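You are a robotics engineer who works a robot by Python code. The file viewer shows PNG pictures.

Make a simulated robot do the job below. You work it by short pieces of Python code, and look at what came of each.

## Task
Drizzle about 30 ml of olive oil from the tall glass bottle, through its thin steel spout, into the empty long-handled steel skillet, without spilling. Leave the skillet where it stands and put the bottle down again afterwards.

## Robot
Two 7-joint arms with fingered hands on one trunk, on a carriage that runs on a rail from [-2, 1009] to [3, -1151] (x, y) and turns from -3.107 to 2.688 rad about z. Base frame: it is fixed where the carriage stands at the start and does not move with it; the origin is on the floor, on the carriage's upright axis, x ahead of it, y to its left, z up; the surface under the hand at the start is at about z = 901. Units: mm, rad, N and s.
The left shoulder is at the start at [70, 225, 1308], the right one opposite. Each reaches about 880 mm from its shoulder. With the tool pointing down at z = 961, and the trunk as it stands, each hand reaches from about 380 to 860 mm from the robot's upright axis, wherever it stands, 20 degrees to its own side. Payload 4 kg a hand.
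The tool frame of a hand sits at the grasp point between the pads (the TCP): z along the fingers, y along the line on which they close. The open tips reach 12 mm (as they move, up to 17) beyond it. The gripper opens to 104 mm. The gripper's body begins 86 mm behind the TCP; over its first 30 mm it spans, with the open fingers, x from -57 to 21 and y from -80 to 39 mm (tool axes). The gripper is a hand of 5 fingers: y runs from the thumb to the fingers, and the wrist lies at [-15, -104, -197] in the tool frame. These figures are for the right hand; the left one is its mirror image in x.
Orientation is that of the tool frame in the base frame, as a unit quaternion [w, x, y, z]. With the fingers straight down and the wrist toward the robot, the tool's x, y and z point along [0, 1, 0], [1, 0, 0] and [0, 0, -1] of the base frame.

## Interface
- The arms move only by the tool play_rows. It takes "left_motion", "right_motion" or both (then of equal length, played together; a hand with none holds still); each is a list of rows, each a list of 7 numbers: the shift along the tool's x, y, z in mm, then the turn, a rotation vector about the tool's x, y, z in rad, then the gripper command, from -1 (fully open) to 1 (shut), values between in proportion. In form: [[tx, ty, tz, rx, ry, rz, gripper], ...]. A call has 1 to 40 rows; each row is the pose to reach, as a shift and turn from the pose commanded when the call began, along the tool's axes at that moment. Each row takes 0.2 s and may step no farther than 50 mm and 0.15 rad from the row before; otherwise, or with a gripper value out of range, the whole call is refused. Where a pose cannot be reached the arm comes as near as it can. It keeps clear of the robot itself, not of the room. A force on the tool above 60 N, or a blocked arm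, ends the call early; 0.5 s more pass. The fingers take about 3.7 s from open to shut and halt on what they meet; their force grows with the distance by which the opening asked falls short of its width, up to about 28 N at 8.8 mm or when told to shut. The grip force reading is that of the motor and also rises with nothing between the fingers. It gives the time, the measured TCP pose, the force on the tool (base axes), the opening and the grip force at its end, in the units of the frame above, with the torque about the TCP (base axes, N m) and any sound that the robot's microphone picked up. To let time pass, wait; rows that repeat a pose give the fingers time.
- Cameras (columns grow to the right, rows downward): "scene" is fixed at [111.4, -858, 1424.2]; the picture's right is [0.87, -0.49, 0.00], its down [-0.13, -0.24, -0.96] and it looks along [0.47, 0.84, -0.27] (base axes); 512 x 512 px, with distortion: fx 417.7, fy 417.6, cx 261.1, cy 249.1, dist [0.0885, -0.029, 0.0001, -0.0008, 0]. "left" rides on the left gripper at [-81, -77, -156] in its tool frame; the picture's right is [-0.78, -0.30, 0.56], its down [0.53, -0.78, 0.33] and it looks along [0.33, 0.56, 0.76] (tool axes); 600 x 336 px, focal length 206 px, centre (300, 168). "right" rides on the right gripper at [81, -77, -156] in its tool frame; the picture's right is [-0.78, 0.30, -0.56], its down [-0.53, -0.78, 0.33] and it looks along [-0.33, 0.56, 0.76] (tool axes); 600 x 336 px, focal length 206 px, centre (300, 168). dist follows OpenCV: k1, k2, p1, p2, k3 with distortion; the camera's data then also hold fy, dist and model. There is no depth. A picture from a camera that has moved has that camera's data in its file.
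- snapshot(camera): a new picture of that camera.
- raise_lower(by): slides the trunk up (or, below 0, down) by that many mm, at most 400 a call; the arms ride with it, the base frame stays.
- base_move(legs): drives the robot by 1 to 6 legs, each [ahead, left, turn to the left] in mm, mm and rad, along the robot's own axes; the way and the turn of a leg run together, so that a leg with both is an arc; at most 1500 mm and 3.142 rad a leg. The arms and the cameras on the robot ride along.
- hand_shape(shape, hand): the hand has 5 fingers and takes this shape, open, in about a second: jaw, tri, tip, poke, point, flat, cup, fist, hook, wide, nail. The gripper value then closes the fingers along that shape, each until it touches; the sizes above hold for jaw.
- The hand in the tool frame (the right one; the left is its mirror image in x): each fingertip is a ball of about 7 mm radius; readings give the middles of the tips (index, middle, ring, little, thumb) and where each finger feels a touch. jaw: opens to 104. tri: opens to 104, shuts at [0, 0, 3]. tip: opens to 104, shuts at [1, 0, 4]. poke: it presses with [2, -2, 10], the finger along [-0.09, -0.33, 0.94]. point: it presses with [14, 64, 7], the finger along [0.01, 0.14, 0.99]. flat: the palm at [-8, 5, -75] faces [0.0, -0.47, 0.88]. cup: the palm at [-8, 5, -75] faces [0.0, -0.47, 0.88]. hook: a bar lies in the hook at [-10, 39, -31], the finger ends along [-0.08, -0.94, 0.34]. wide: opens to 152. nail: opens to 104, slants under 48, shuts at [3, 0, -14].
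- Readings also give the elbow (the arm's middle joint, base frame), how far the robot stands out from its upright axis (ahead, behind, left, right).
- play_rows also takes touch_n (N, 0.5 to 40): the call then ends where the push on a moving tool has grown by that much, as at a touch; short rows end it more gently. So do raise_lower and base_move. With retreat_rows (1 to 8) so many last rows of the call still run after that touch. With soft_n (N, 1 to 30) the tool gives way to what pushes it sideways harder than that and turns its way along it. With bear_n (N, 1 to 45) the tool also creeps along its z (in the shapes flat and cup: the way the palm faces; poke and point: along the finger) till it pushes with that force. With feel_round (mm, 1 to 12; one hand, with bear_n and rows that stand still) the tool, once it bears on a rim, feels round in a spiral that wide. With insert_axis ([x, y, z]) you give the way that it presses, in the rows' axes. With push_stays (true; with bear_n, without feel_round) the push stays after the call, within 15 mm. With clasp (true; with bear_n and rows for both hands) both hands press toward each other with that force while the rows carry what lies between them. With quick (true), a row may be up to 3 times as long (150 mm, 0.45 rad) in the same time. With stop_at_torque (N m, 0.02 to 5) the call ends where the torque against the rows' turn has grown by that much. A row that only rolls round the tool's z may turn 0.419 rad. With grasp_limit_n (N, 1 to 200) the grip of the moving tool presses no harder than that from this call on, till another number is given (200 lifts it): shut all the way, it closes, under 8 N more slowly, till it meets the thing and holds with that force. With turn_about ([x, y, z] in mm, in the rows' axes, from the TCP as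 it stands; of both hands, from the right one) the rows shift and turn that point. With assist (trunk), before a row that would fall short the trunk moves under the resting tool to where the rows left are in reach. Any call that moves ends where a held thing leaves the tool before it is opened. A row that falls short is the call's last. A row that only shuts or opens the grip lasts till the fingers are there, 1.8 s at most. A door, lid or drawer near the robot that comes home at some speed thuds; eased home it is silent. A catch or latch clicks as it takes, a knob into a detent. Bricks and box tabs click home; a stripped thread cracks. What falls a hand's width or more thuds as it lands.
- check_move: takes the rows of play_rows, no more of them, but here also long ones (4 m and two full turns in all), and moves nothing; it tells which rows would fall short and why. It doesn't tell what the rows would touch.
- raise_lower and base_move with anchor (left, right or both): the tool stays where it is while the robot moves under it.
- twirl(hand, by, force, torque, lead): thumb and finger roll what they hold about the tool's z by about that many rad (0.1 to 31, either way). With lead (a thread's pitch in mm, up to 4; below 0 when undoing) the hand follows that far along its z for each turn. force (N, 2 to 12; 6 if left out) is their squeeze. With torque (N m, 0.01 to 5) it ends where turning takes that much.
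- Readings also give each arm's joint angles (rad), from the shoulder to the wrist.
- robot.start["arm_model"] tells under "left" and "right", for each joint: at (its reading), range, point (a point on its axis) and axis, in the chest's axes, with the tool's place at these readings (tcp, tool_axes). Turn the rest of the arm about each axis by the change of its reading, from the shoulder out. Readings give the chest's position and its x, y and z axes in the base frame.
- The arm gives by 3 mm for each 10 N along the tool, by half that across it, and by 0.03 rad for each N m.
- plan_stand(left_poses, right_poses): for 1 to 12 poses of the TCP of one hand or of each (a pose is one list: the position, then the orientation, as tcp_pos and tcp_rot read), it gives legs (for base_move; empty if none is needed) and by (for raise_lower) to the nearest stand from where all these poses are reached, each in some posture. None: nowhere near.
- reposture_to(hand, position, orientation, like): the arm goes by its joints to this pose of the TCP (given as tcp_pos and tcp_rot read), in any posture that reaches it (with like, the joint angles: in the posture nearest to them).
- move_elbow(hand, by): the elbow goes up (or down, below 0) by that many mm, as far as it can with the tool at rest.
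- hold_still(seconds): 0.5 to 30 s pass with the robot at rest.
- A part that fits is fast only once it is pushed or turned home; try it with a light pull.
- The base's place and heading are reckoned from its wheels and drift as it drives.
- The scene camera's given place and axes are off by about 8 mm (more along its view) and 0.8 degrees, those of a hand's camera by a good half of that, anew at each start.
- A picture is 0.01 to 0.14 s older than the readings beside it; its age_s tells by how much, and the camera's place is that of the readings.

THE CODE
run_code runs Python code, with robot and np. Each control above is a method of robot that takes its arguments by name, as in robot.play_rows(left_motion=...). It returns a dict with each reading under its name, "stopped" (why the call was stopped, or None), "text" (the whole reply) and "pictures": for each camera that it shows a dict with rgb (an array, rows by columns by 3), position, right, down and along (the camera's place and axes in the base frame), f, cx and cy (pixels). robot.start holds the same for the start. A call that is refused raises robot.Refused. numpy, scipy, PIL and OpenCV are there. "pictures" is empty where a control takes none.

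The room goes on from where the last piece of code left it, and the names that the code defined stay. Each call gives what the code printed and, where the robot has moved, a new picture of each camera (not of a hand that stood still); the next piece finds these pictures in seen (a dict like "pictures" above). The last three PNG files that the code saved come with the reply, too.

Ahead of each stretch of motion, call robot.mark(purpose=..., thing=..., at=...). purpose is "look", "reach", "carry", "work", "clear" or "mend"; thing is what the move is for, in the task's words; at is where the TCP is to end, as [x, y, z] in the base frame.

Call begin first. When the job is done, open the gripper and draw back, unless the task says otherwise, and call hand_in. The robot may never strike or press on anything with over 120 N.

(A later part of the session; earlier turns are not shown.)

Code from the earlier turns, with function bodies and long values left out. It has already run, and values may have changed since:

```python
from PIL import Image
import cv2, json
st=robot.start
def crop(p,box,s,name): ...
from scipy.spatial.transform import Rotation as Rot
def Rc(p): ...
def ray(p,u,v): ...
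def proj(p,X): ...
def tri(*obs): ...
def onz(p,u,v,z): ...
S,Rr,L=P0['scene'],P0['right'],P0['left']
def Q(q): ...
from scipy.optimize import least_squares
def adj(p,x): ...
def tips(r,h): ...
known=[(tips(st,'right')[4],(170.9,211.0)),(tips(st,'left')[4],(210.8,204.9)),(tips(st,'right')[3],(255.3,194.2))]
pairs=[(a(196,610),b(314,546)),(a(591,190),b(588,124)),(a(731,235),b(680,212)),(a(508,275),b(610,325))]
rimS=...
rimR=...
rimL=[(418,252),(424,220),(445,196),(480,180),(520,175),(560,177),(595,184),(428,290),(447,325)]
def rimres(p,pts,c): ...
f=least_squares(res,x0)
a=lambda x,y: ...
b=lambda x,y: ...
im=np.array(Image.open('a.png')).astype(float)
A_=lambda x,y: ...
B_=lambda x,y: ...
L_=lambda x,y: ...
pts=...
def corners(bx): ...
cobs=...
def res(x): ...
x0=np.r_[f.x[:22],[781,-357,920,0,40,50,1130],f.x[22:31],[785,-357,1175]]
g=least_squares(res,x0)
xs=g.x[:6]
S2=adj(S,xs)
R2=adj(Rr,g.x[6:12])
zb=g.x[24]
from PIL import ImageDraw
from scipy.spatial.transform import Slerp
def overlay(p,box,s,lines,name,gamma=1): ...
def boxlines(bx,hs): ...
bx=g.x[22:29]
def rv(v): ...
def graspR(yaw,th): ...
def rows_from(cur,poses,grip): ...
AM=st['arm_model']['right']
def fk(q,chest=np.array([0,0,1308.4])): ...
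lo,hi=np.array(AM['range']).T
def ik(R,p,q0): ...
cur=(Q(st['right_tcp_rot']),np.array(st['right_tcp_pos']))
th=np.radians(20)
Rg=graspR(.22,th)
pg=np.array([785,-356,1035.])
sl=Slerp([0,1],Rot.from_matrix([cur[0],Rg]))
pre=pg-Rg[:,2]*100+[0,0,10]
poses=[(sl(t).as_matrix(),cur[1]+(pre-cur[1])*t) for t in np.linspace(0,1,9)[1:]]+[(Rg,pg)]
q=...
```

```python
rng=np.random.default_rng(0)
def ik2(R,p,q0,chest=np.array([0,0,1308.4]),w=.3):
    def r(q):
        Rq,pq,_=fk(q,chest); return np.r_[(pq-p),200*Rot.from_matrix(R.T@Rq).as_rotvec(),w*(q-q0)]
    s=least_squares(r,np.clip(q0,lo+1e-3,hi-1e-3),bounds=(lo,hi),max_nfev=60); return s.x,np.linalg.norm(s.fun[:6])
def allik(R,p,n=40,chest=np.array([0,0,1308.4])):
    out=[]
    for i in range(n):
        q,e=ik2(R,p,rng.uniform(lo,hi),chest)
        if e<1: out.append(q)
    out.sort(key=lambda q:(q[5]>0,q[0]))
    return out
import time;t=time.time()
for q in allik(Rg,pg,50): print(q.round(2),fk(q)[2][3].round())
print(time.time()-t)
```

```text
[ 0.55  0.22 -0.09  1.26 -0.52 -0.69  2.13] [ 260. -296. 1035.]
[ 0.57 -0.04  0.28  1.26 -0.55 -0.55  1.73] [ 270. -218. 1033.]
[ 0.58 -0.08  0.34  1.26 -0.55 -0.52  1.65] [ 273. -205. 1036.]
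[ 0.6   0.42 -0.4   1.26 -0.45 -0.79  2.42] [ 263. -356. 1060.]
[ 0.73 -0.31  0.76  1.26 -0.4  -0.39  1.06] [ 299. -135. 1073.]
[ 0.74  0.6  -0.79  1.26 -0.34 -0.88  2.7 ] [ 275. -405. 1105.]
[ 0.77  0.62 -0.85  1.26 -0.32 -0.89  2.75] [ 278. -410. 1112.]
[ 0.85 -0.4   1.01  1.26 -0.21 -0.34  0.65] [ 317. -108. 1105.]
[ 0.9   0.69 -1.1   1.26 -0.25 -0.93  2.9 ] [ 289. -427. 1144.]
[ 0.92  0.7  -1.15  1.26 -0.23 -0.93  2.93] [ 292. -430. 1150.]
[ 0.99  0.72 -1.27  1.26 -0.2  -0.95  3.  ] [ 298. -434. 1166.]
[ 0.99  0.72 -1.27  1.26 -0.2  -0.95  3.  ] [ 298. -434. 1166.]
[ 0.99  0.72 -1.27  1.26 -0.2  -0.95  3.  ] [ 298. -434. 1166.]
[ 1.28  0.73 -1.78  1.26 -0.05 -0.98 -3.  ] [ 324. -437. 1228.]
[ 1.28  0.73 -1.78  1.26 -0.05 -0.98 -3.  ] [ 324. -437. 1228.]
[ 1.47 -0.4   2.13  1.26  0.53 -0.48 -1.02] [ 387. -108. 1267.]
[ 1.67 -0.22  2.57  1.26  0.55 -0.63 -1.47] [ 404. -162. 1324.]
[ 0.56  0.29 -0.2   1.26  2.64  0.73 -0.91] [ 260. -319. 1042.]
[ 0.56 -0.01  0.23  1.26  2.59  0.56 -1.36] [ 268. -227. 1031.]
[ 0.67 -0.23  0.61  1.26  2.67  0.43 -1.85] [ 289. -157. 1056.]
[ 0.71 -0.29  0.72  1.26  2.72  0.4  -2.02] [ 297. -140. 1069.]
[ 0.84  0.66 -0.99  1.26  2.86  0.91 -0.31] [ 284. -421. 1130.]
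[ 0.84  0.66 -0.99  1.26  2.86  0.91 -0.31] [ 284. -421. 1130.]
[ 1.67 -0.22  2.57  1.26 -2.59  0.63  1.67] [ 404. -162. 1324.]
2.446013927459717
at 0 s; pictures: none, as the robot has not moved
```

```python
qpre,e=ik2(Rg,pre,np.array([.35,.42,-.2,1.7,-.4,-.9,2.2]));print(qpre,e,fk(qpre)[2][3])
q0=np.array(AM['at'])
for t in np.linspace(0,1,11):
    R,p,P=fk(q0+(qpre-q0)*t); print(p.round(),P[3].round(),P[5].round(),R[:,2].round(2))
B2T=graspR(0,th)   # tool axes in bottle frame (f,l,u)
def bottleR(psi,phi,gam): return rv([0,0,psi])@rv([-phi,0,0])@rv([0,0,gam])
tipB=np.array([-2,-3,145.])
def simpath(poses,q,show=True):
    for R,p in poses:
        q,e=ik(R,p,q);P=fk(q)[2]
        if show: print(p.round(),q.round(2),round(e,1),'el',P[3].round(),'wr',P[5].round(),'cam',(p+R@[81,-77,-156]).round())
    return q
def interp(A,B,n):
    s=Slerp([0,1],Rot.from_matrix([A[0],B[0]])); return [(s(t).as_matrix(),A[1]+(B[1]-A[1])*t) for t in np.linspace(0,1,n+1)[1:]]
def pourpose(psi,phi,gam,tip):
    Rb=bottleR(*np.radians([psi,phi,gam])); return (Rb@B2T,np.array(tip)-Rb@tipB)
for psi,gam in [(20,55),(40,55),(20,80)]:
    print(psi,gam)
    lift=(Rg,pg+[-10,0,100]); p70=pourpose(psi,65,gam,[470,-60,1200])
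    path=interp((Rg,pre),(Rg,pg),1)+[lift]+interp(lift,p70,6)+[pourpose(psi,ph,gam,[465,-55,z]) for ph,z in [(80,1140),(95,1090),(110,1060),(125,1055),(140,1055)]]
    simpath(path,qpre)
```

```text
[ 0.332  0.472 -0.166  1.727 -0.312 -0.949  2.167] 0.00011878954665068231 [ 187.84  -376.645 1027.114]
[ 358. -274. 1312.] [  35. -521. 1473.] [ 254. -290. 1510.] [ 0. -0. -1.]
[ 411. -300. 1326.] [  51. -544. 1426.] [ 275. -328. 1502.] [ 0.16  0.14 -0.98]
[ 461. -332. 1333.] [  68. -559. 1375.] [ 298. -363. 1484.] [ 0.32  0.25 -0.92]
[ 505. -366. 1329.] [  86. -565. 1323.] [ 323. -394. 1456.] [ 0.46  0.32 -0.83]
[ 545. -400. 1314.] [ 103. -562. 1271.] [ 349. -418. 1419.] [ 0.58  0.36 -0.73]
[ 581. -428. 1286.] [ 121. -550. 1220.] [ 375. -432. 1375.] [ 0.68  0.36 -0.64]
[ 611. -447. 1249.] [ 137. -530. 1172.] [ 402. -434. 1326.] [ 0.76  0.34 -0.56]
[ 638. -452. 1206.] [ 153. -501. 1127.] [ 427. -424. 1275.] [ 0.82  0.31 -0.49]
[ 660. -443. 1160.] [ 167. -466. 1088.] [ 450. -401. 1224.] [ 0.86  0.27 -0.43]
[ 679. -418. 1117.] [ 178. -424. 1054.] [ 469. -365. 1175.] [ 0.89  0.23 -0.39]
[ 693. -377. 1079.] [ 188. -377. 1027.] [ 485. -316. 1133.] [ 0.92  0.21 -0.34]
20 55
[ 785. -356. 1035.] [ 0.57  0.32 -0.24  1.26 -0.49 -0.74  2.27] 0.0 el [ 260. -327. 1045.] wr [ 576. -296. 1088.] cam [ 652. -307. 1164.]
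[ 775. -356. 1135.] [ 0.64  0.38 -0.24  1.48 -0.3  -0.97  2.09] 0.0 el [ 275. -346. 1065.] wr [ 566. -296. 1188.] cam [ 642. -307. 1264.]
[ 731. -327. 1135.] [ 0.53  0.51 -0.31  1.69 -0.21 -0.98  1.94] 0.0 el [ 238. -385. 1059.] wr [ 517. -291. 1187.] cam [ 595. -275. 1260.]
[ 688. -298. 1135.] [ 0.46  0.65 -0.38  1.88 -0.12 -0.99  1.8 ] 0.0 el [ 209. -424. 1069.] wr [ 471. -286. 1191.] cam [ 548. -244. 1255.]
[ 644. -269. 1135.] [ 0.42  0.79 -0.44  2.04 -0.04 -0.99  1.67] 0.0 el [ 187. -459. 1091.] wr [ 430. -280. 1199.] cam [ 500. -216. 1250.]
[ 600. -240. 1135.] [ 0.42  0.91 -0.52  2.18  0.05 -1.01  1.53] 0.0 el [ 174. -487. 1118.] wr [ 392. -272. 1212.] cam [ 452. -188. 1246.]
[ 557. -212. 1136.] [ 0.46  1.   -0.6   2.32  0.14 -1.04  1.36] 0.0 el [ 171. -505. 1143.] wr [ 359. -259. 1227.] cam [ 405. -163. 1242.]
[ 513. -183. 1136.] [ 0.54  1.04 -0.68  2.44  0.25 -1.12  1.17] 0.0 el [ 177. -512. 1160.] wr [ 327. -242. 1245.] cam [ 357. -138. 1239.]
[ 512. -189. 1112.] [ 0.52  1.   -0.8   2.44  0.   -1.19  1.03] 0.0 el [ 180. -503. 1145.] wr [ 317. -222. 1215.] cam [ 349. -123. 1186.]
[ 513. -191. 1099.] [ 0.52  0.94 -0.92  2.43 -0.23 -1.27  0.86] 0.0 el [ 187. -491. 1130.] wr [ 309. -200. 1190.] cam [ 344. -111. 1141.]
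[ 511. -185. 1106.] [ 0.56  0.86 -1.03  2.43 -0.41 -1.37  0.66] 0.0 el [ 203. -473. 1116.] wr [ 299. -173. 1179.] cam [ 340.  -98. 1112.]
[ 505. -169. 1135.] [ 0.64  0.77 -1.14  2.44 -0.55 -1.49  0.41] 0.0 el [ 229. -448. 1107.] wr [ 288. -143. 1184.] cam [ 335.  -85. 1105.]
[ 497. -145. 1164.] [ 0.71  0.66 -1.25  2.44 -0.68 -1.59  0.15] 0.0 el [ 257. -419. 1101.] wr [ 276. -111. 1185.] cam [ 331.  -74. 1099.]
40 55
[ 785. -356. 1035.] [ 0.57  0.32 -0.24  1.26 -0.49 -0.74  2.27] 0.0 el [ 260. -327. 1045.] wr [ 576. -296. 1088.] cam [ 652. -307. 1164.]
[ 775. -356. 1135.] [ 0.64  0.38 -0.24  1.48 -0.3  -0.97  2.09] 0.0 el [ 275. -346. 1065.] wr [ 566. -296. 1188.] cam [ 642. -307. 1264.]
[ 738. -323. 1135.] [ 0.53  0.53 -0.32  1.67 -0.18 -0.9   1.94] 0.0 el [ 237. -391. 1063.] wr [ 520. -298. 1181.] cam [ 596. -278. 1255.]
[ 701. -291. 1135.] [ 0.48  0.7  -0.41  1.81 -0.07 -0.81  1.81] 0.0 el [ 208. -437. 1080.] wr [ 482. -303. 1180.] cam [ 550. -252. 1247.]
[ 664. -258. 1135.] [ 0.48  0.86 -0.52  1.93  0.05 -0.71  1.67] 0.0 el [ 190. -477. 1113.] wr [ 452. -306. 1188.] cam [ 506. -230. 1241.]
[ 627. -226. 1135.] [ 0.55  1.01 -0.65  2.03  0.19 -0.63  1.49] 0.0 el [ 183. -506. 1153.] wr [ 428. -305. 1202.] cam [ 465. -210. 1238.]
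[ 590. -193. 1136.] [ 0.69  1.11 -0.82  2.11  0.39 -0.59  1.22] 0.0 el [ 185. -523. 1190.] wr [ 411. -297. 1222.] cam [ 427. -191. 1237.]
[ 553. -160. 1136.] [ 0.86  1.14 -0.97  2.19  0.65 -0.62  0.87] 0.0 el [ 196. -527. 1214.] wr [ 398. -280. 1245.] cam [ 391. -172. 1239.]
[ 555. -165. 1112.] [ 0.76  1.1  -0.96  2.22  0.32 -0.67  0.85] 0.0 el [ 194. -521. 1194.] wr [ 383. -263. 1215.] cam [ 379. -159. 1186.]
[ 557. -167. 1099.] [ 0.69  1.06 -0.98  2.25  0.03 -0.73  0.78] 0.0 el [ 193. -513. 1175.] wr [ 368. -245. 1190.] cam [ 371. -149. 1141.]
[ 552. -161. 1106.] [ 0.66  1.01 -1.02  2.29 -0.2  -0.83  0.67] 0.0 el [ 197. -504. 1161.] wr [ 350. -223. 1179.] cam [ 362. -138. 1112.]
[ 542. -148. 1135.] [ 0.69  0.96 -1.08  2.36 -0.36 -0.95  0.49] 0.0 el [ 209. -494. 1152.] wr [ 329. -198. 1184.] cam [ 353. -128. 1105.]
[ 526. -129. 1164.] [ 0.71  0.89 -1.16  2.42 -0.51 -1.06  0.28] 0.0 el [ 224. -479. 1142.] wr [ 307. -172. 1185.] cam [ 345. -119. 1099.]
20 80
[ 785. -356. 1035.] [ 0.57  0.32 -0.24  1.26 -0.49 -0.74  2.27] 0.0 el [ 260. -327. 1045.] wr [ 576. -296. 1088.] cam [ 652. -307. 1164.]
[ 775. -356. 1135.] [ 0.64  0.38 -0.24  1.48 -0.3  -0.97  2.09] 0.0 el [ 275. -346. 1065.] wr [ 566. -296. 1188.] cam [ 642. -307. 1264.]
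[ 731. -327. 1135.] [ 0.56  0.56 -0.32  1.69 -0.07 -0.99  1.87] 0.0 el [ 240. -399. 1070.] wr [ 518. -303. 1198.] cam [ 599. -283. 1267.]
[ 687. -298. 1135.] [ 0.53  0.74 -0.4   1.86  0.15 -0.99  1.67] 0.0 el [ 215. -447. 1095.] wr [ 478. -309. 1215.] cam [ 557. -259. 1270.]
[ 644. -270. 1136.] [ 0.55  0.89 -0.48  1.99  0.37 -1.    1.46] 0.0 el [ 201. -483. 1129.] wr [ 448. -309. 1237.] cam [ 516. -233. 1274.]
[ 600. -241. 1136.] [ 0.62  0.99 -0.56  2.09  0.58 -1.05  1.22] 0.0 el [ 198. -503. 1159.] wr [ 425. -300. 1262.] cam [ 475. -206. 1278.]
[ 556. -212. 1136.] [ 0.73  1.02 -0.63  2.18  0.77 -1.16  0.97] 0.0 el [ 208. -508. 1178.] wr [ 407. -281. 1288.] cam [ 436. -178. 1282.]
[ 512. -183. 1136.] [ 0.86  0.98 -0.71  2.24  0.91 -1.33  0.77] 0.0 el [ 232. -500. 1188.] wr [ 392. -252. 1313.] cam [ 396. -147. 1285.]
[ 511. -190. 1112.] [ 0.88  0.92 -0.85  2.3   0.65 -1.47  0.73] 0.0 el [ 246. -487. 1180.] wr [ 376. -214. 1289.] cam [ 383. -120. 1237.]
[ 512. -192. 1100.] [ 0.92  0.84 -1.01  2.33  0.39 -1.63  0.67] 0.0 el [ 267. -467. 1171.] wr [ 361. -175. 1264.] cam [ 374.  -95. 1192.]
[ 509. -185. 1107.] [ 0.99  0.73 -1.19  2.33  0.16 -1.82  0.57] 0.0 el [ 297. -437. 1169.] wr [ 345. -130. 1248.] cam [ 365.  -70. 1160.]
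[ 504. -169. 1136.] [ 0.86  0.51 -1.11  2.32 -0.21 -2.01  0.18] 0.1 el [ 307. -376. 1116.] wr [ 328.  -83. 1244.] cam [ 356.  -46. 1147.]
[ 495. -145. 1164.] [ 0.72  0.31 -1.08  2.27 -0.64 -2.01 -0.24] 0.0 el [ 295. -312. 1068.] wr [ 311.  -38. 1233.] cam [ 349.  -25. 1132.]
at 0 s; pictures: none, as the robot has not moved
```

```python
def quat(R):
    x,y,z,w=Rot.from_matrix(R).as_quat(); return [float(w),float(x),float(y),float(z)]
# averaged scene picture of the untouched bottle, for the oil level
S_before=dict(S2); S_before['rgb']=np.mean([robot.snapshot(camera='scene')['pictures']['scene']['rgb'] for i in range(3)],0).astype(np.uint8)
robot.mark(purpose='reach',thing='tall glass bottle of olive oil',at=[float(v) for v in pg])
r=robot.reposture_to(hand='right',position=[float(v) for v in pre],orientation=quat(Rg),like=[float(v) for v in qpre])
print(r['text'])
```

```text
time_s: 3.3
left_tcp_pos: [581.3, 99.7, 1246.3]
left_tcp_rot: [0.0, 0.707, 0.707, -0.001]
left_wrist_force: [0.2, -0.7, -0.8]
left_wrist_torque: [0.01, -0.03, 0.02]
left_gripper_width: 103.8
left_finger_force: 0.1
left_shape: jaw
left_fingertips: [[-6.1, 58.3, 2.3], [11.3, 58.7, 3.8], [28.1, 59.9, 0.3], [43.4, 57.3, -19.0], [0.4, -59.3, 1.1]]
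left_joint angles: [1.745, 0.6, -1.384, 1.799, 1.176, -1.573, 1.162]
left_elbow: [358.5, 403.8, 1361.1]
right_tcp_pos: [694.7, -376.3, 1078.8]
right_tcp_rot: [-0.062, 0.814, 0.091, 0.57]
right_wrist_force: [-0.5, 0.3, -0.5]
right_wrist_torque: [-0.04, -0.03, -0.01]
right_gripper_width: 103.7
right_finger_force: 0.0
right_shape: jaw
right_fingertips: [[5.6, 58.6, 3.4], [-11.1, 58.9, 4.2], [-28.4, 59.4, -0.3], [-42.6, 57.5, -18.8], [-0.6, -58.8, 2.2]]
right_joint angles: [0.476, 0.778, -0.555, 1.726, -0.25, -1.049, 2.56]
right_elbow: [200.1, -457.7, 1093.9]
trunk travel left (down, up): [-803.0, 137.0]
robot x, y, heading: [-1.8, 0.3, 0.002]
stands out: [721.0, 228.0, 1230.0, 1371.0]
chest position: [0.2, 0.1, 1308.7]
chest axes: [[1.0, 0.0, 0.0], [0.0, 1.0, 0.0], [0.0, 0.0, 1.0]]
at 3 s; pictures: scene, right
```

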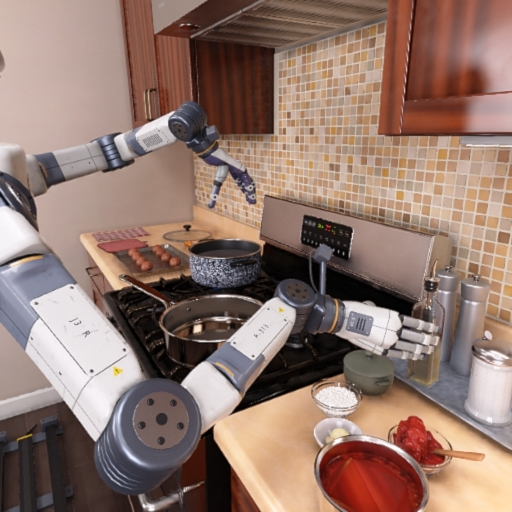

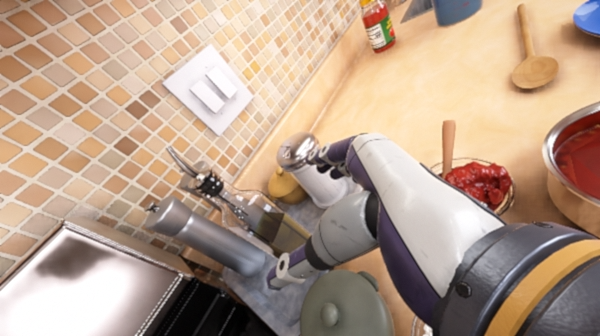

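```python
P1=dict(seen); r1=r
R1=P1['right']
crop(R1,(140,120,340,290),5,'a.png')
overlay(R1,(140,120,340,290),5,boxlines(bx,[0,105,155]),'b.png')
crop(P1['scene'],(340,240,490,400),6,'c.png')
print(proj(S2,tips(r,'right')))
```

```text
[[439.048 331.07 ]
 [436.984 340.49 ]
 [433.684 350.295]
 [425.931 358.031]
 [377.388 313.572]]
at 3 s; pictures: a.png, b.png, c.png
```

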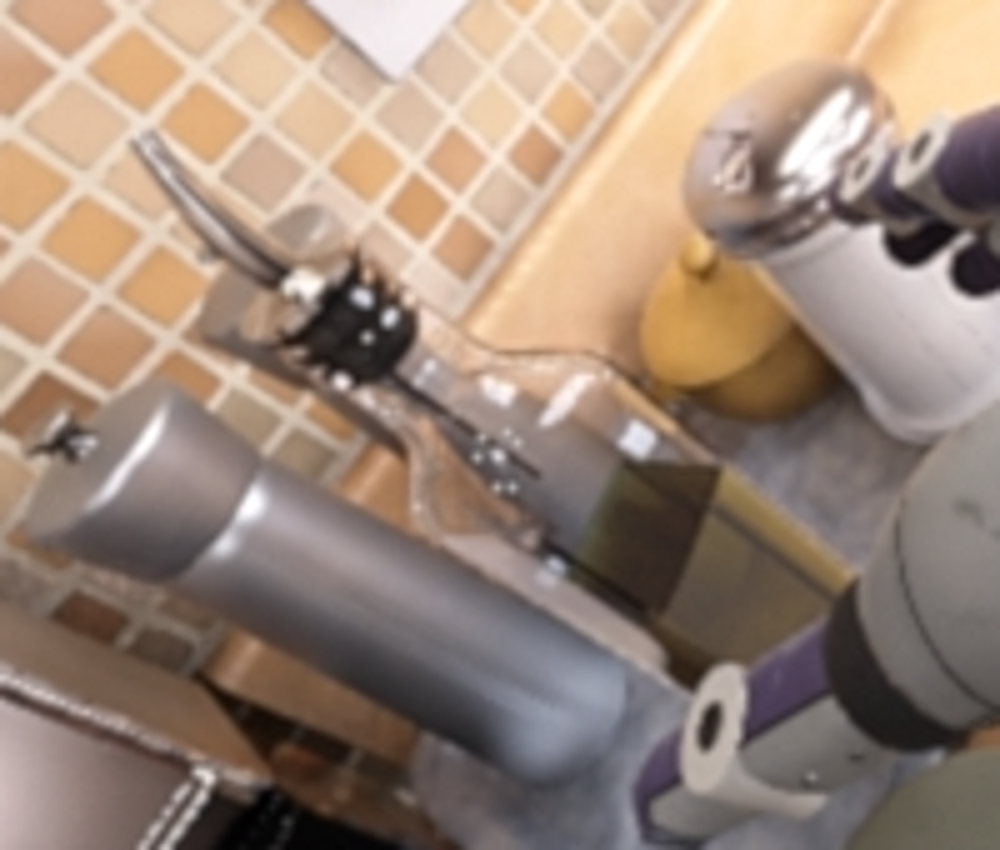

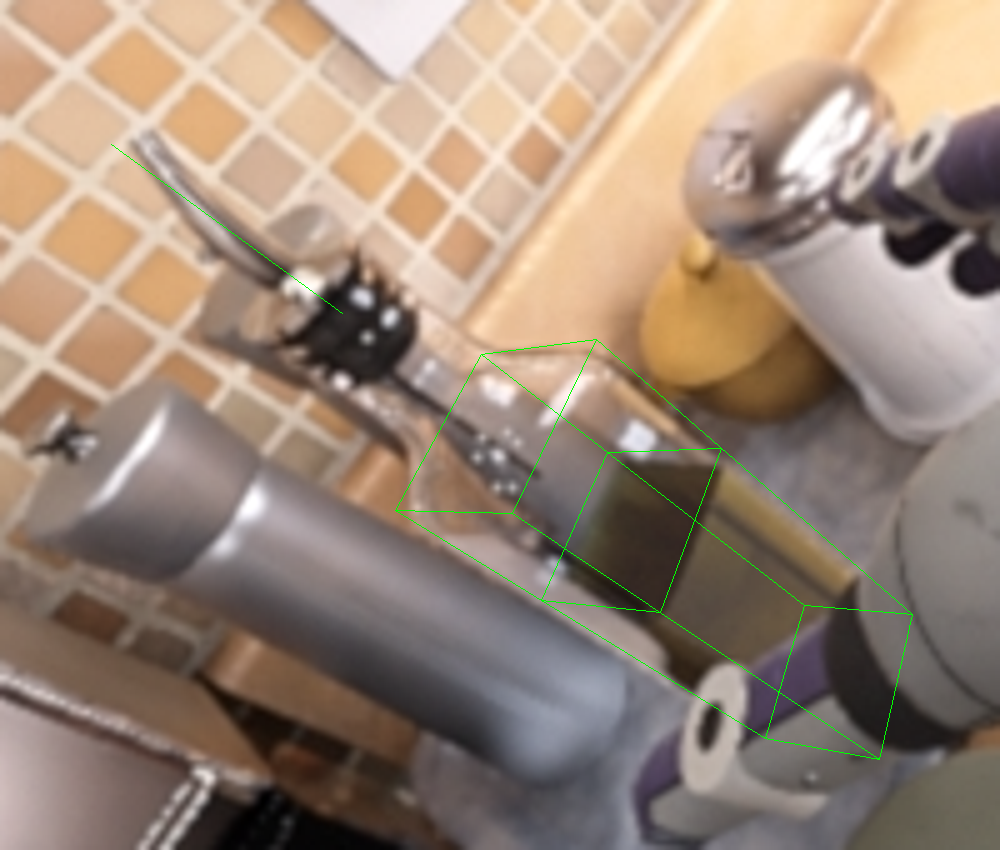

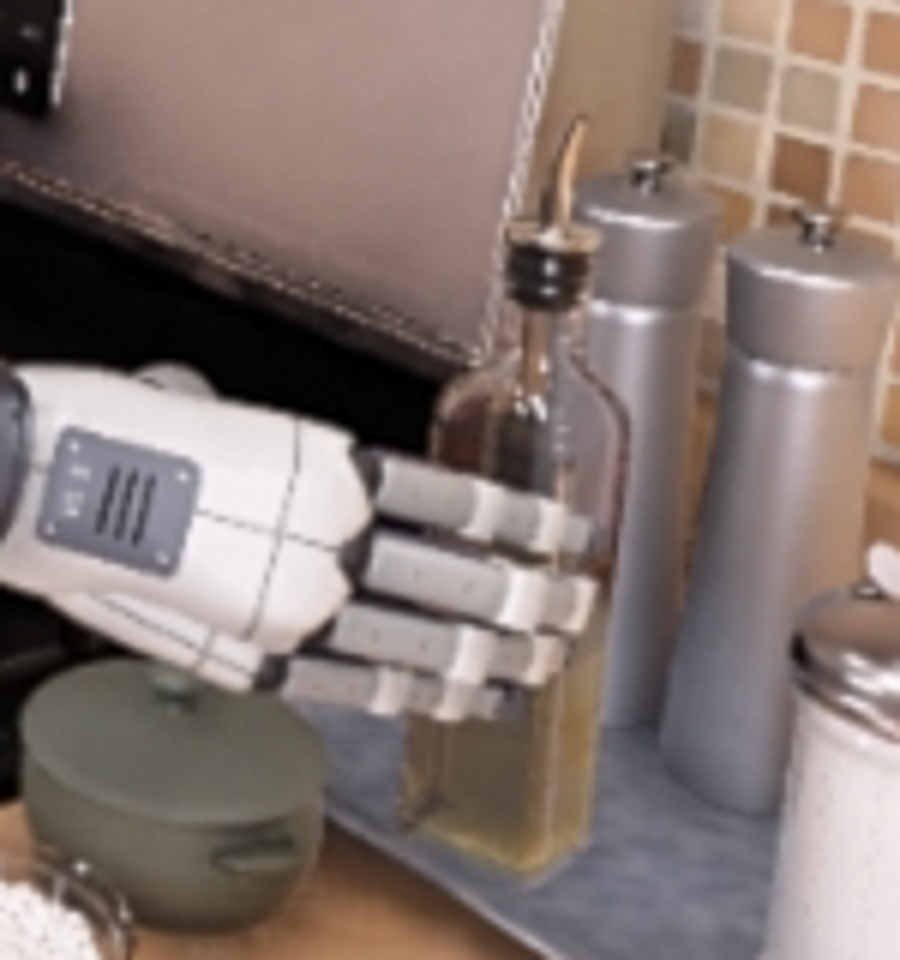

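```python
def avg(cam,n=6):
    ps=[robot.snapshot(camera=cam)['pictures'][cam] for i in range(n)]; p=dict(ps[-1]); p['rgb']=np.mean([q['rgb'] for q in ps],0).round().astype(np.uint8); return p
R1=avg('right',4)
overlay(R1,(235,185,320,265),12,[],'a.png',.7)
overlay(S_before,(400,310,455,395),12,[],'b.png',1.2)
```

```text
at 3 s; pictures: a.png, b.png
```

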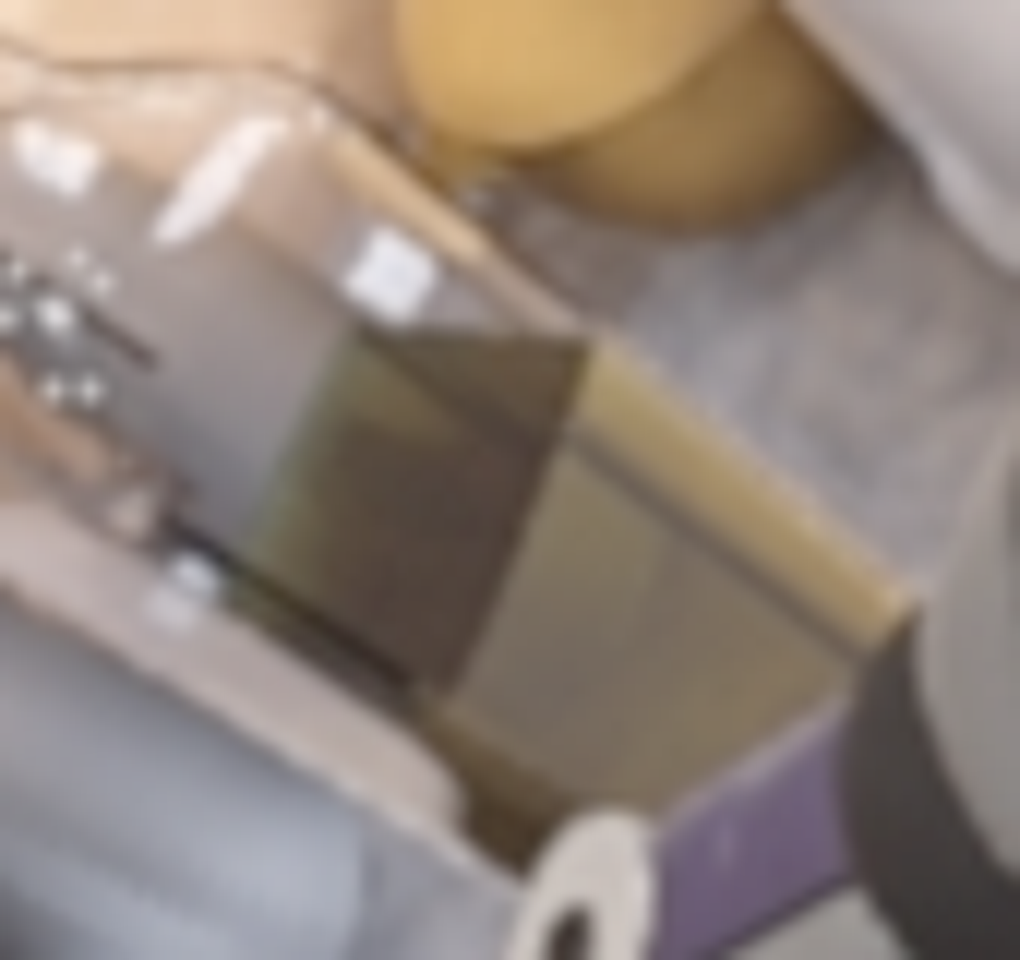

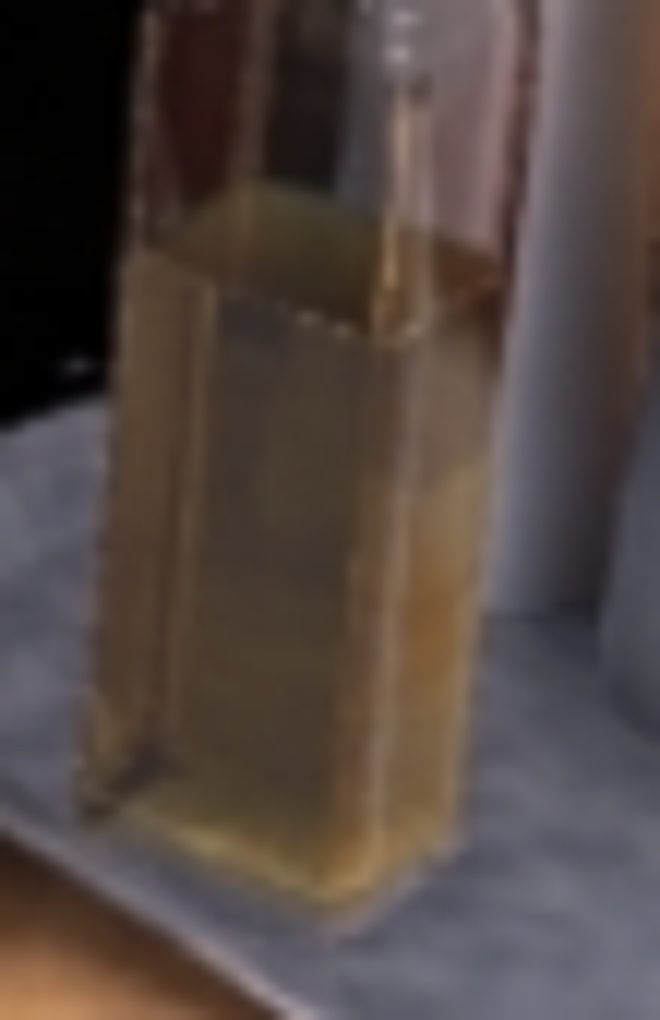

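```python
def adjc(p,x):  # offset in the camera's own frame
    q=dict(p); R0=Rc(p); R=R0@rv(x[3:6]); q['position']=np.array(p['position'])+R0@x[:3]; q['right'],q['down'],q['along']=R.T; return q
N_=lambda x,y:(140+x/5-.5,120+y/5-.5); M_=lambda x,y:(235+x/12-.5,185+y/12-.5); T_=lambda x,y:(400+x/12-.5,310+y/12-.5)
pts=[dict(s=A_(196,610),r=B_(314,546),l=L_(856,240),n=(329.5,314)),dict(s=A_(591,190),r=B_(588,124),n=N_(58,432)),dict(s=A_(731,235),r=B_(680,212)),dict(s=(436.5,259.2),r=(342.3,94.8),n=N_(143,135))]
oil=[('n','br',M_(358,322)),('n','fr',M_(597,340)),('n','fl',M_(432,728)),('n','bl',M_(215,600)),('s','bl',T_(255,178)),('s','fl',T_(138,250)),('s','fr',T_(400,345)),('s','br',T_(505,268))]
def res(x):
    C=dict(s=adj(S,x[:6]),r=adjc(Rr,x[6:12]),n=adjc(R1,x[6:12]),l=adj(L,x[12:18])); c=x[18:22]; bx=x[22:29]; ol=x[29:32]; X=x[32:].reshape(-1,3)
    o=list(x[:3]/8)+list(x[3:6]/.012)+list(x[6:9]/3)+list(x[9:12]/.007)+list(x[12:15]/4)+list(x[15:18]/.007)
    for P,uv in known: o+=list((proj(C['s'],P)[0]-uv)/.8)
    o+=list((proj(C['s'],tips(r1,'right')[0])[0]-(437.5,329))/1.5)+list((proj(C['s'],tips(r1,'right')[3])[0]-(424,356))/1.5)
    for d,P in zip(pts,X):
        for k,uv in d.items(): o+=list((proj(C[k],P)[0]-uv)/.6)
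    cs=corners(bx)
    for k,n,uv in cobs: o+=list((proj(C[k],cs[n])[0]-uv)/1.2)
    cs=corners([bx[0],bx[1],ol[0],bx[3],ol[1],ol[2]])
    for k,n,uv in oil: o+=list((proj(C[k],cs[n])[0]-uv)/.6)
    for k,uv in (('s',A_(508,275)),('r',B_(610,325)),('n',N_(345,325))): o+=list((proj(C[k],[bx[0],bx[1],bx[6]])[0]-uv)/1)
    o+=list(np.array(rimres(C['s'],rimS,c))/2)+list(np.array(rimres(C['r'],rimR,c))/2)+list(np.array(rimres(C['l'],rimL,c))/3)
    return np.array(o)
x0=np.r_[g.x[:6],np.zeros(6),g.x[12:29],[1032,40,40],g.x[29:]]
h=least_squares(res,x0,loss='soft_l1')
print(h.cost,h.x[:6],h.x[6:12],h.x[12:18],h.x[18:22],h.x[22:29],h.x[29:32],h.x[32:].reshape(-1,3),sep='\n')
print(res(h.x)[18:90].round(1))
xs=h.x[:6];xr=h.x[6:12];xl=h.x[12:18];bx=h.x[22:29];ol=h.x[29:32];pan=h.x[18:22]
S2=adj(S,xs)
overlay(adjc(R1,xr),(140,120,340,290),5,boxlines(bx,[0,150])+boxlines([bx[0],bx[1],ol[0],bx[3],ol[1],ol[2]],[0])[:1],'a.png')
```

```text
30.643862502723444
[-0.787 -3.291 -6.214  0.005  0.005 -0.016]
[-0.762 -2.277 -1.253  0.    -0.002  0.001]
[-2.738 -1.107 -0.436  0.001  0.001 -0.002]
[ 459.536  -51.544 1018.815  121.441]
[ 783.006 -357.404  923.621    0.188   43.894   43.878 1128.48 ]
[1029.448   37.42    43.557]
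[[ 680.732 -309.035  988.031]
 [ 899.459 -306.557 1128.973]
 [ 895.984 -372.48  1129.7  ]
 [ 782.733 -362.876 1180.724]]
[ 0.2  0.2 -0.2 -0.7 -0.5 -0.2  0.2  0.2  0.6  0.1  1.1  0.6 -0.3 -0.8  0.9  0.7 -0.7  0.2  0.2  0.2 -0.   0.4 -0.3  0.   0.2 -0.4 -0.6  0.4 -0.5
  0.4  5.8 -1.7  0.2  0.1 -0.7  0.1  0.1  0.2 -0.4 -0.5 -0.2  0.7 -0.4 -1.1 -1.8  0.4 -0.2 -0.4  1.4  0.5 -0.3 -0.8  0.8 -1.4 -1.4 10.5  0.2  0.5
  0.2 -0.6 -1.1 -0.6  0.3  0.4 -0.1 -0.1  0.2 -0.1  0.6 -0.6  0.1  0.3]
at 3 s; pictures: a.png
```

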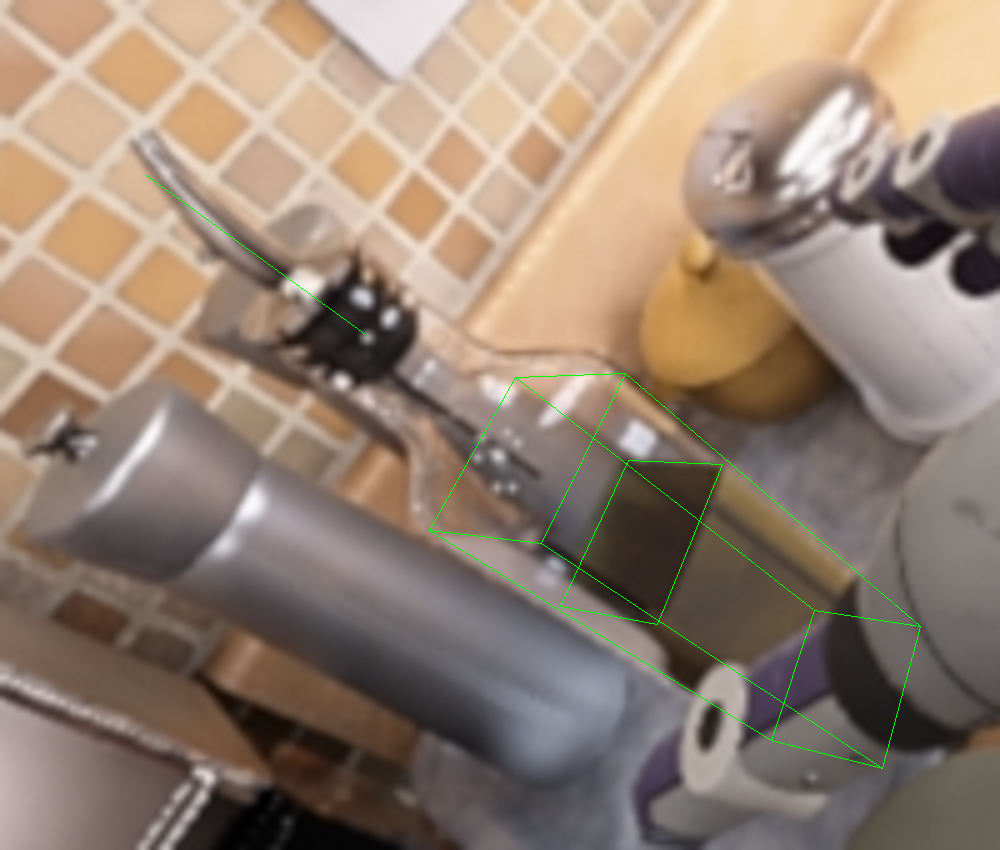

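```python
def ease(n): 
    t=np.linspace(0,1,n+1)[1:]; return t*t*(3-2*t)
def seg(A,B,ts):
    s=Slerp([0,1],Rot.from_matrix([A[0],B[0]])); return [(s(t).as_matrix(),A[1]+(B[1]-A[1])*t) for t in ts]
def meas(r): return (Q(r['right_tcp_rot']),np.array(r['right_tcp_pos']))
def brief(r):
    print('\n'.join(l for l in r['text'].split('\n') if not l.startswith(('left_','chest axes','stands','robot x','trunk'))))
def play(poses,grip,**kw):
    global cur
    r=robot.play_rows(right_motion=rows_from(cur,poses,grip),**kw)
    cur=poses[-1] if r['stopped'] is None else meas(r)
    return r
cur=meas(r1)
yaw=.2; Rg=graspR(yaw,th); pg=np.array([bx[0]-1.5*np.cos(yaw),bx[1]-1.5*np.sin(yaw),1035.])
robot.mark(purpose='reach',thing='tall glass bottle of olive oil',at=[float(v) for v in pg])
r=play(seg(cur,(Rg,pg),ease(9)),np.linspace(-.85,-.33,9))
brief(r)
```

```text
time_s: 5.5
right_tcp_pos: [779.8, -357.9, 1035.8]
right_tcp_rot: [-0.059, 0.814, 0.08, 0.572]
right_wrist_force: [0.1, -0.3, -0.5]
right_wrist_torque: [0.01, 0.0, 0.0]
right_gripper_width: 66.4
right_finger_force: 0.1
right_shape: jaw
right_fingertips: [[5.5, 39.8, 3.8], [-10.9, 40.7, 3.8], [-26.9, 41.7, 0.0], [-42.7, 43.6, -13.0], [-0.1, -39.0, 2.7]]
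right_joint angles: [0.661, 0.534, -0.62, 1.285, -0.394, -0.881, 2.604]
right_elbow: [266.4, -387.8, 1082.5]
right joints allow a turn about the tool's z of: [3.142, -1.047]
chest position: [0.3, 0.1, 1308.8]
at 6 s; pictures: scene, right
```

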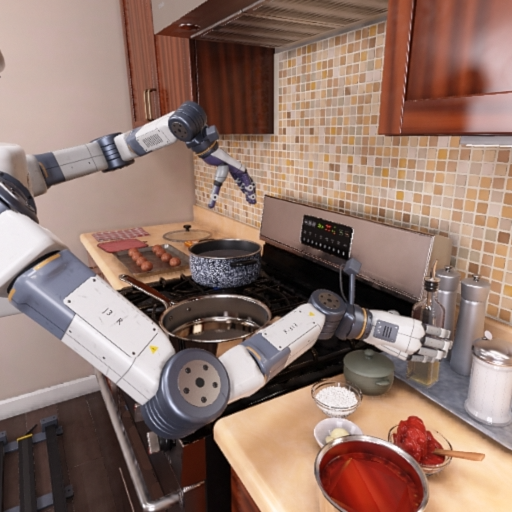

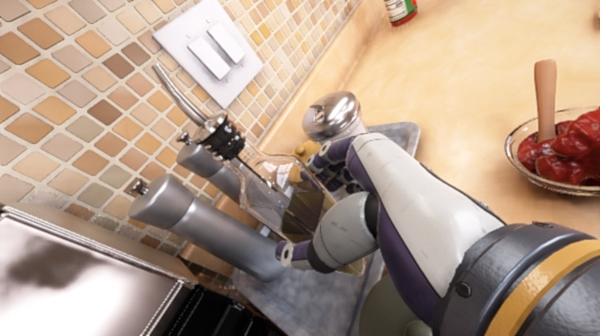

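```python
r2=r; R2p=avg('right',4)
overlay(adjc(R2p,xr),(130,50,390,290),4,boxlines(bx,[0,150])+boxlines([bx[0],bx[1],ol[0],bx[3],ol[1],ol[2]],[0])[:1]+[tips(r,'right')[[4,0,1,2,3]]],'a.png',.8)
overlay(R2p,(250,140,370,280),8,[],'b.png',.7)
print(tri((S2,436.5,259.2),(adjc(R1,xr),*N_(143,135)),(adjc(R2p,xr),156.5,65)))
r0=robot.hold_still(seconds=2); brief(r0)
```

```text
(array([ 783.6, -363.1, 1180.3]), [0.9, 0.4, 1.3])
time_s: 7.5
right_tcp_pos: [779.7, -357.8, 1035.7]
right_tcp_rot: [-0.059, 0.814, 0.08, 0.572]
right_wrist_force: [-0.6, 1.3, -1.2]
right_mean force: [-0.19, 0.11, -0.01]
right_wrist_torque: [0.02, 0.01, 0.0]
right_gripper_width: 70.5
right_finger_force: 0.1
right_shape: jaw
right_fingertips: [[6.3, 40.0, 3.8], [-11.5, 42.7, 4.3], [-26.9, 41.7, 0.0], [-42.7, 43.6, -13.0], [0.9, -42.4, 3.2]]
right_joint angles: [0.661, 0.534, -0.62, 1.285, -0.394, -0.881, 2.604]
right_elbow: [265.2, -388.3, 1082.9]
chest position: [0.3, 0.1, 1308.8]
at 8 s; pictures: scene, right, a.png, b.png
```

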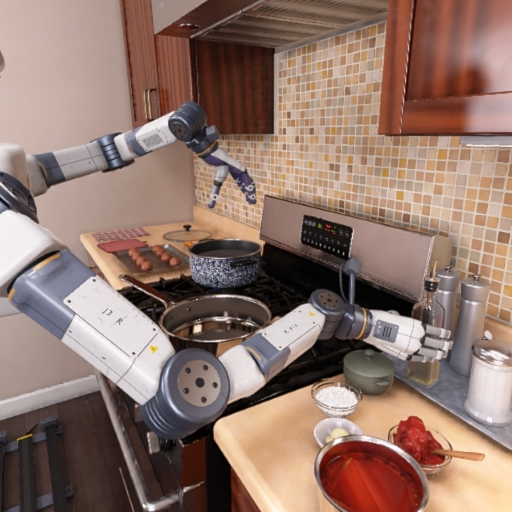

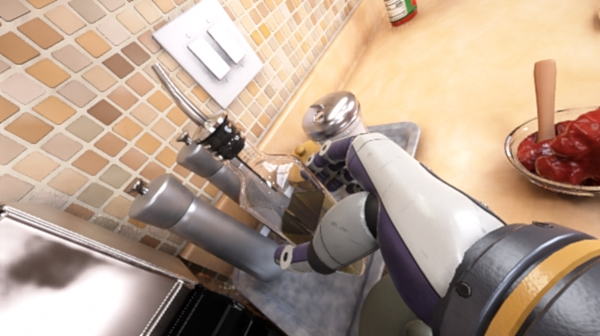

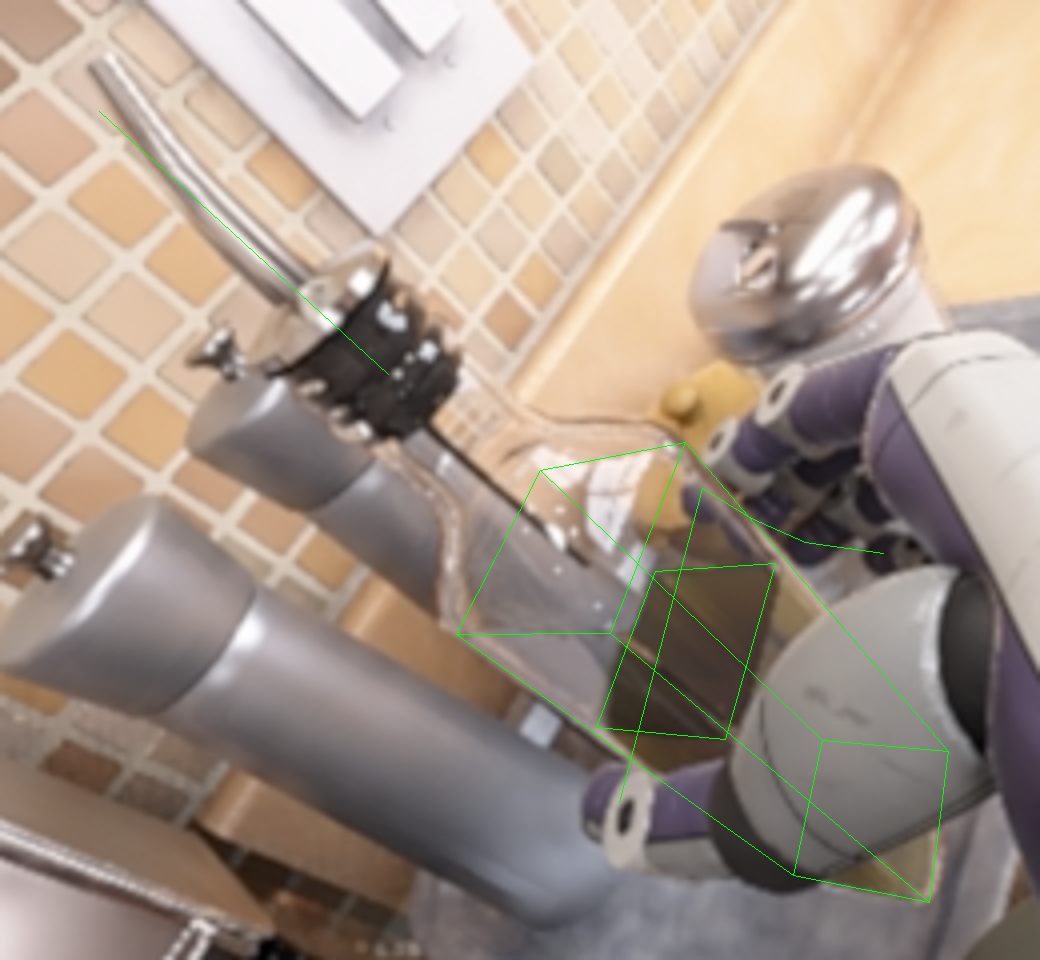

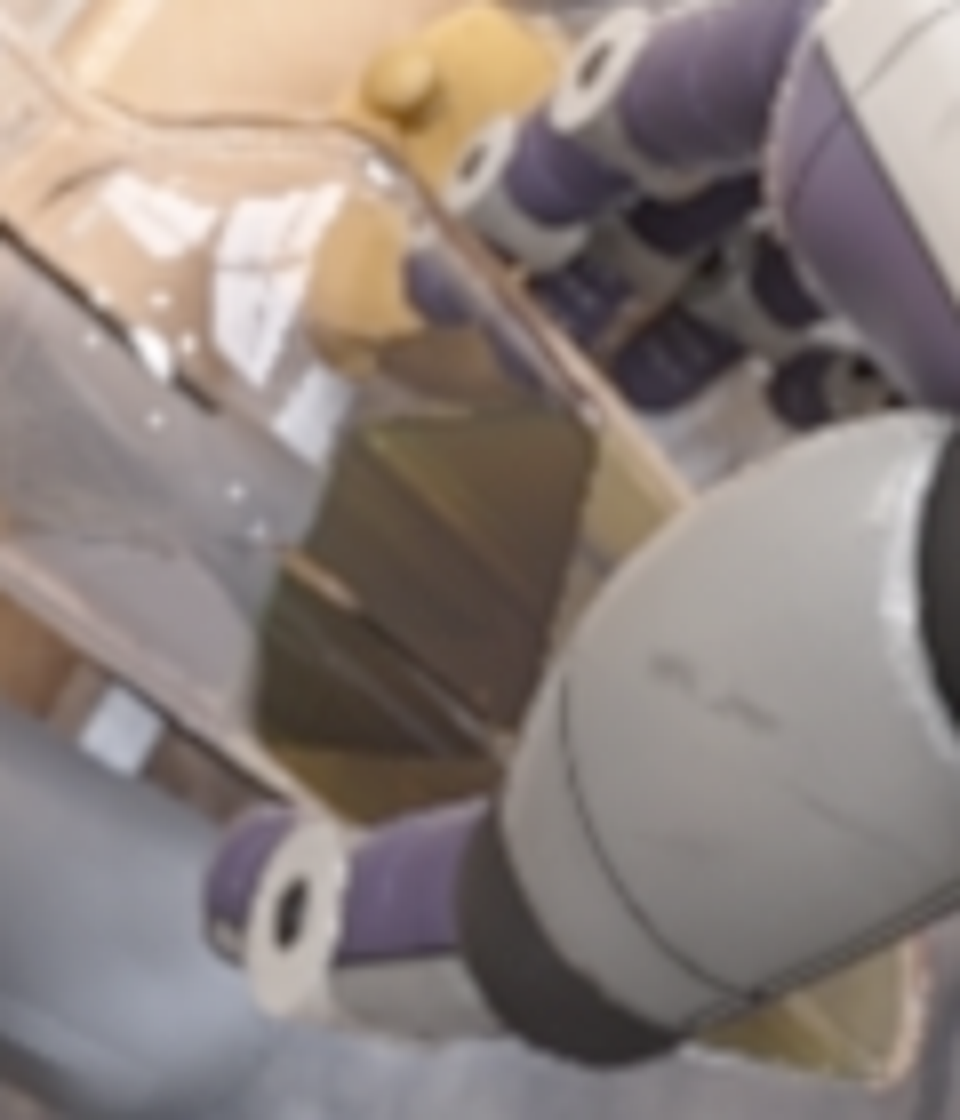

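```python
C2=adjc(R2p,xr)
poly=[(352,428),(450,418),(560,410),(597,438),(590,490),(550,640),(505,757),(400,753),(275,742),(252,715),(255,650),(295,550)]
W=np.array([onz(C2,250+x/8-.5,140+y/8-.5,ol[0]) for x,y in poly]); Wb=(W-[bx[0],bx[1],0])@rv([0,0,.2]); print(Wb.round(1)); print('area',cv2.contourArea(Wb[:,:2].astype(np.float32)))
r=play([cur]*2,[1,1]); brief(r); r3=r
G=avg('right',4)
overlay(adjc(G,xr),(130,50,390,290),4,boxlines(bx,[0,150])+boxlines([bx[0],bx[1],ol[0],bx[3],ol[1],ol[2]],[0])[:1],'a.png',.8)
```

```text
[[  17.9  -21.3 1029.4]
 [   1.9  -21.6 1029.4]
 [ -14.6  -21.5 1029.4]
 [ -20.9  -17.1 1029.4]
 [ -21.8  -10.1 1029.4]
 [ -21.8    8.5 1029.4]
 [ -20.1   21.7 1029.4]
 [  -6.3   22.1 1029.4]
 [  12.1   21.9 1029.4]
 [  17.2   18.9 1029.4]
 [  20.5   10.5 1029.4]
 [  20.1   -3.1 1029.4]]
area 1745.0799735940514
time_s: 9.6
right_tcp_pos: [779.9, -357.7, 1035.7]
right_tcp_rot: [-0.058, 0.814, 0.08, 0.573]
right_wrist_force: [-0.2, 0.1, -0.1]
right_mean force: [0.11, -0.23, -0.09]
right_wrist_torque: [-0.08, -0.03, -0.01]
right_gripper_width: 38.6
right_finger_force: 28.6
right_shape: jaw
right_fingertips: [[6.2, 28.8, 3.7], [-11.0, 28.0, 3.2], [-28.6, 27.6, -0.5], [-41.3, 23.4, -12.2], [-0.3, -29.9, 3.3]]
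right_touch: [[5.7, 23.9, 4.0], [-11.2, 24.0, 4.4], [-27.9, 22.7, -0.1], -, [0.2, -25.0, 2.8]]
right_joint angles: [0.661, 0.534, -0.621, 1.285, -0.398, -0.881, 2.604]
right_elbow: [265.2, -388.3, 1082.9]
right joints allow a turn about the tool's z of: [3.142, -1.047]
chest position: [0.4, 0.1, 1308.8]
at 10 s; pictures: scene, right, a.png
```

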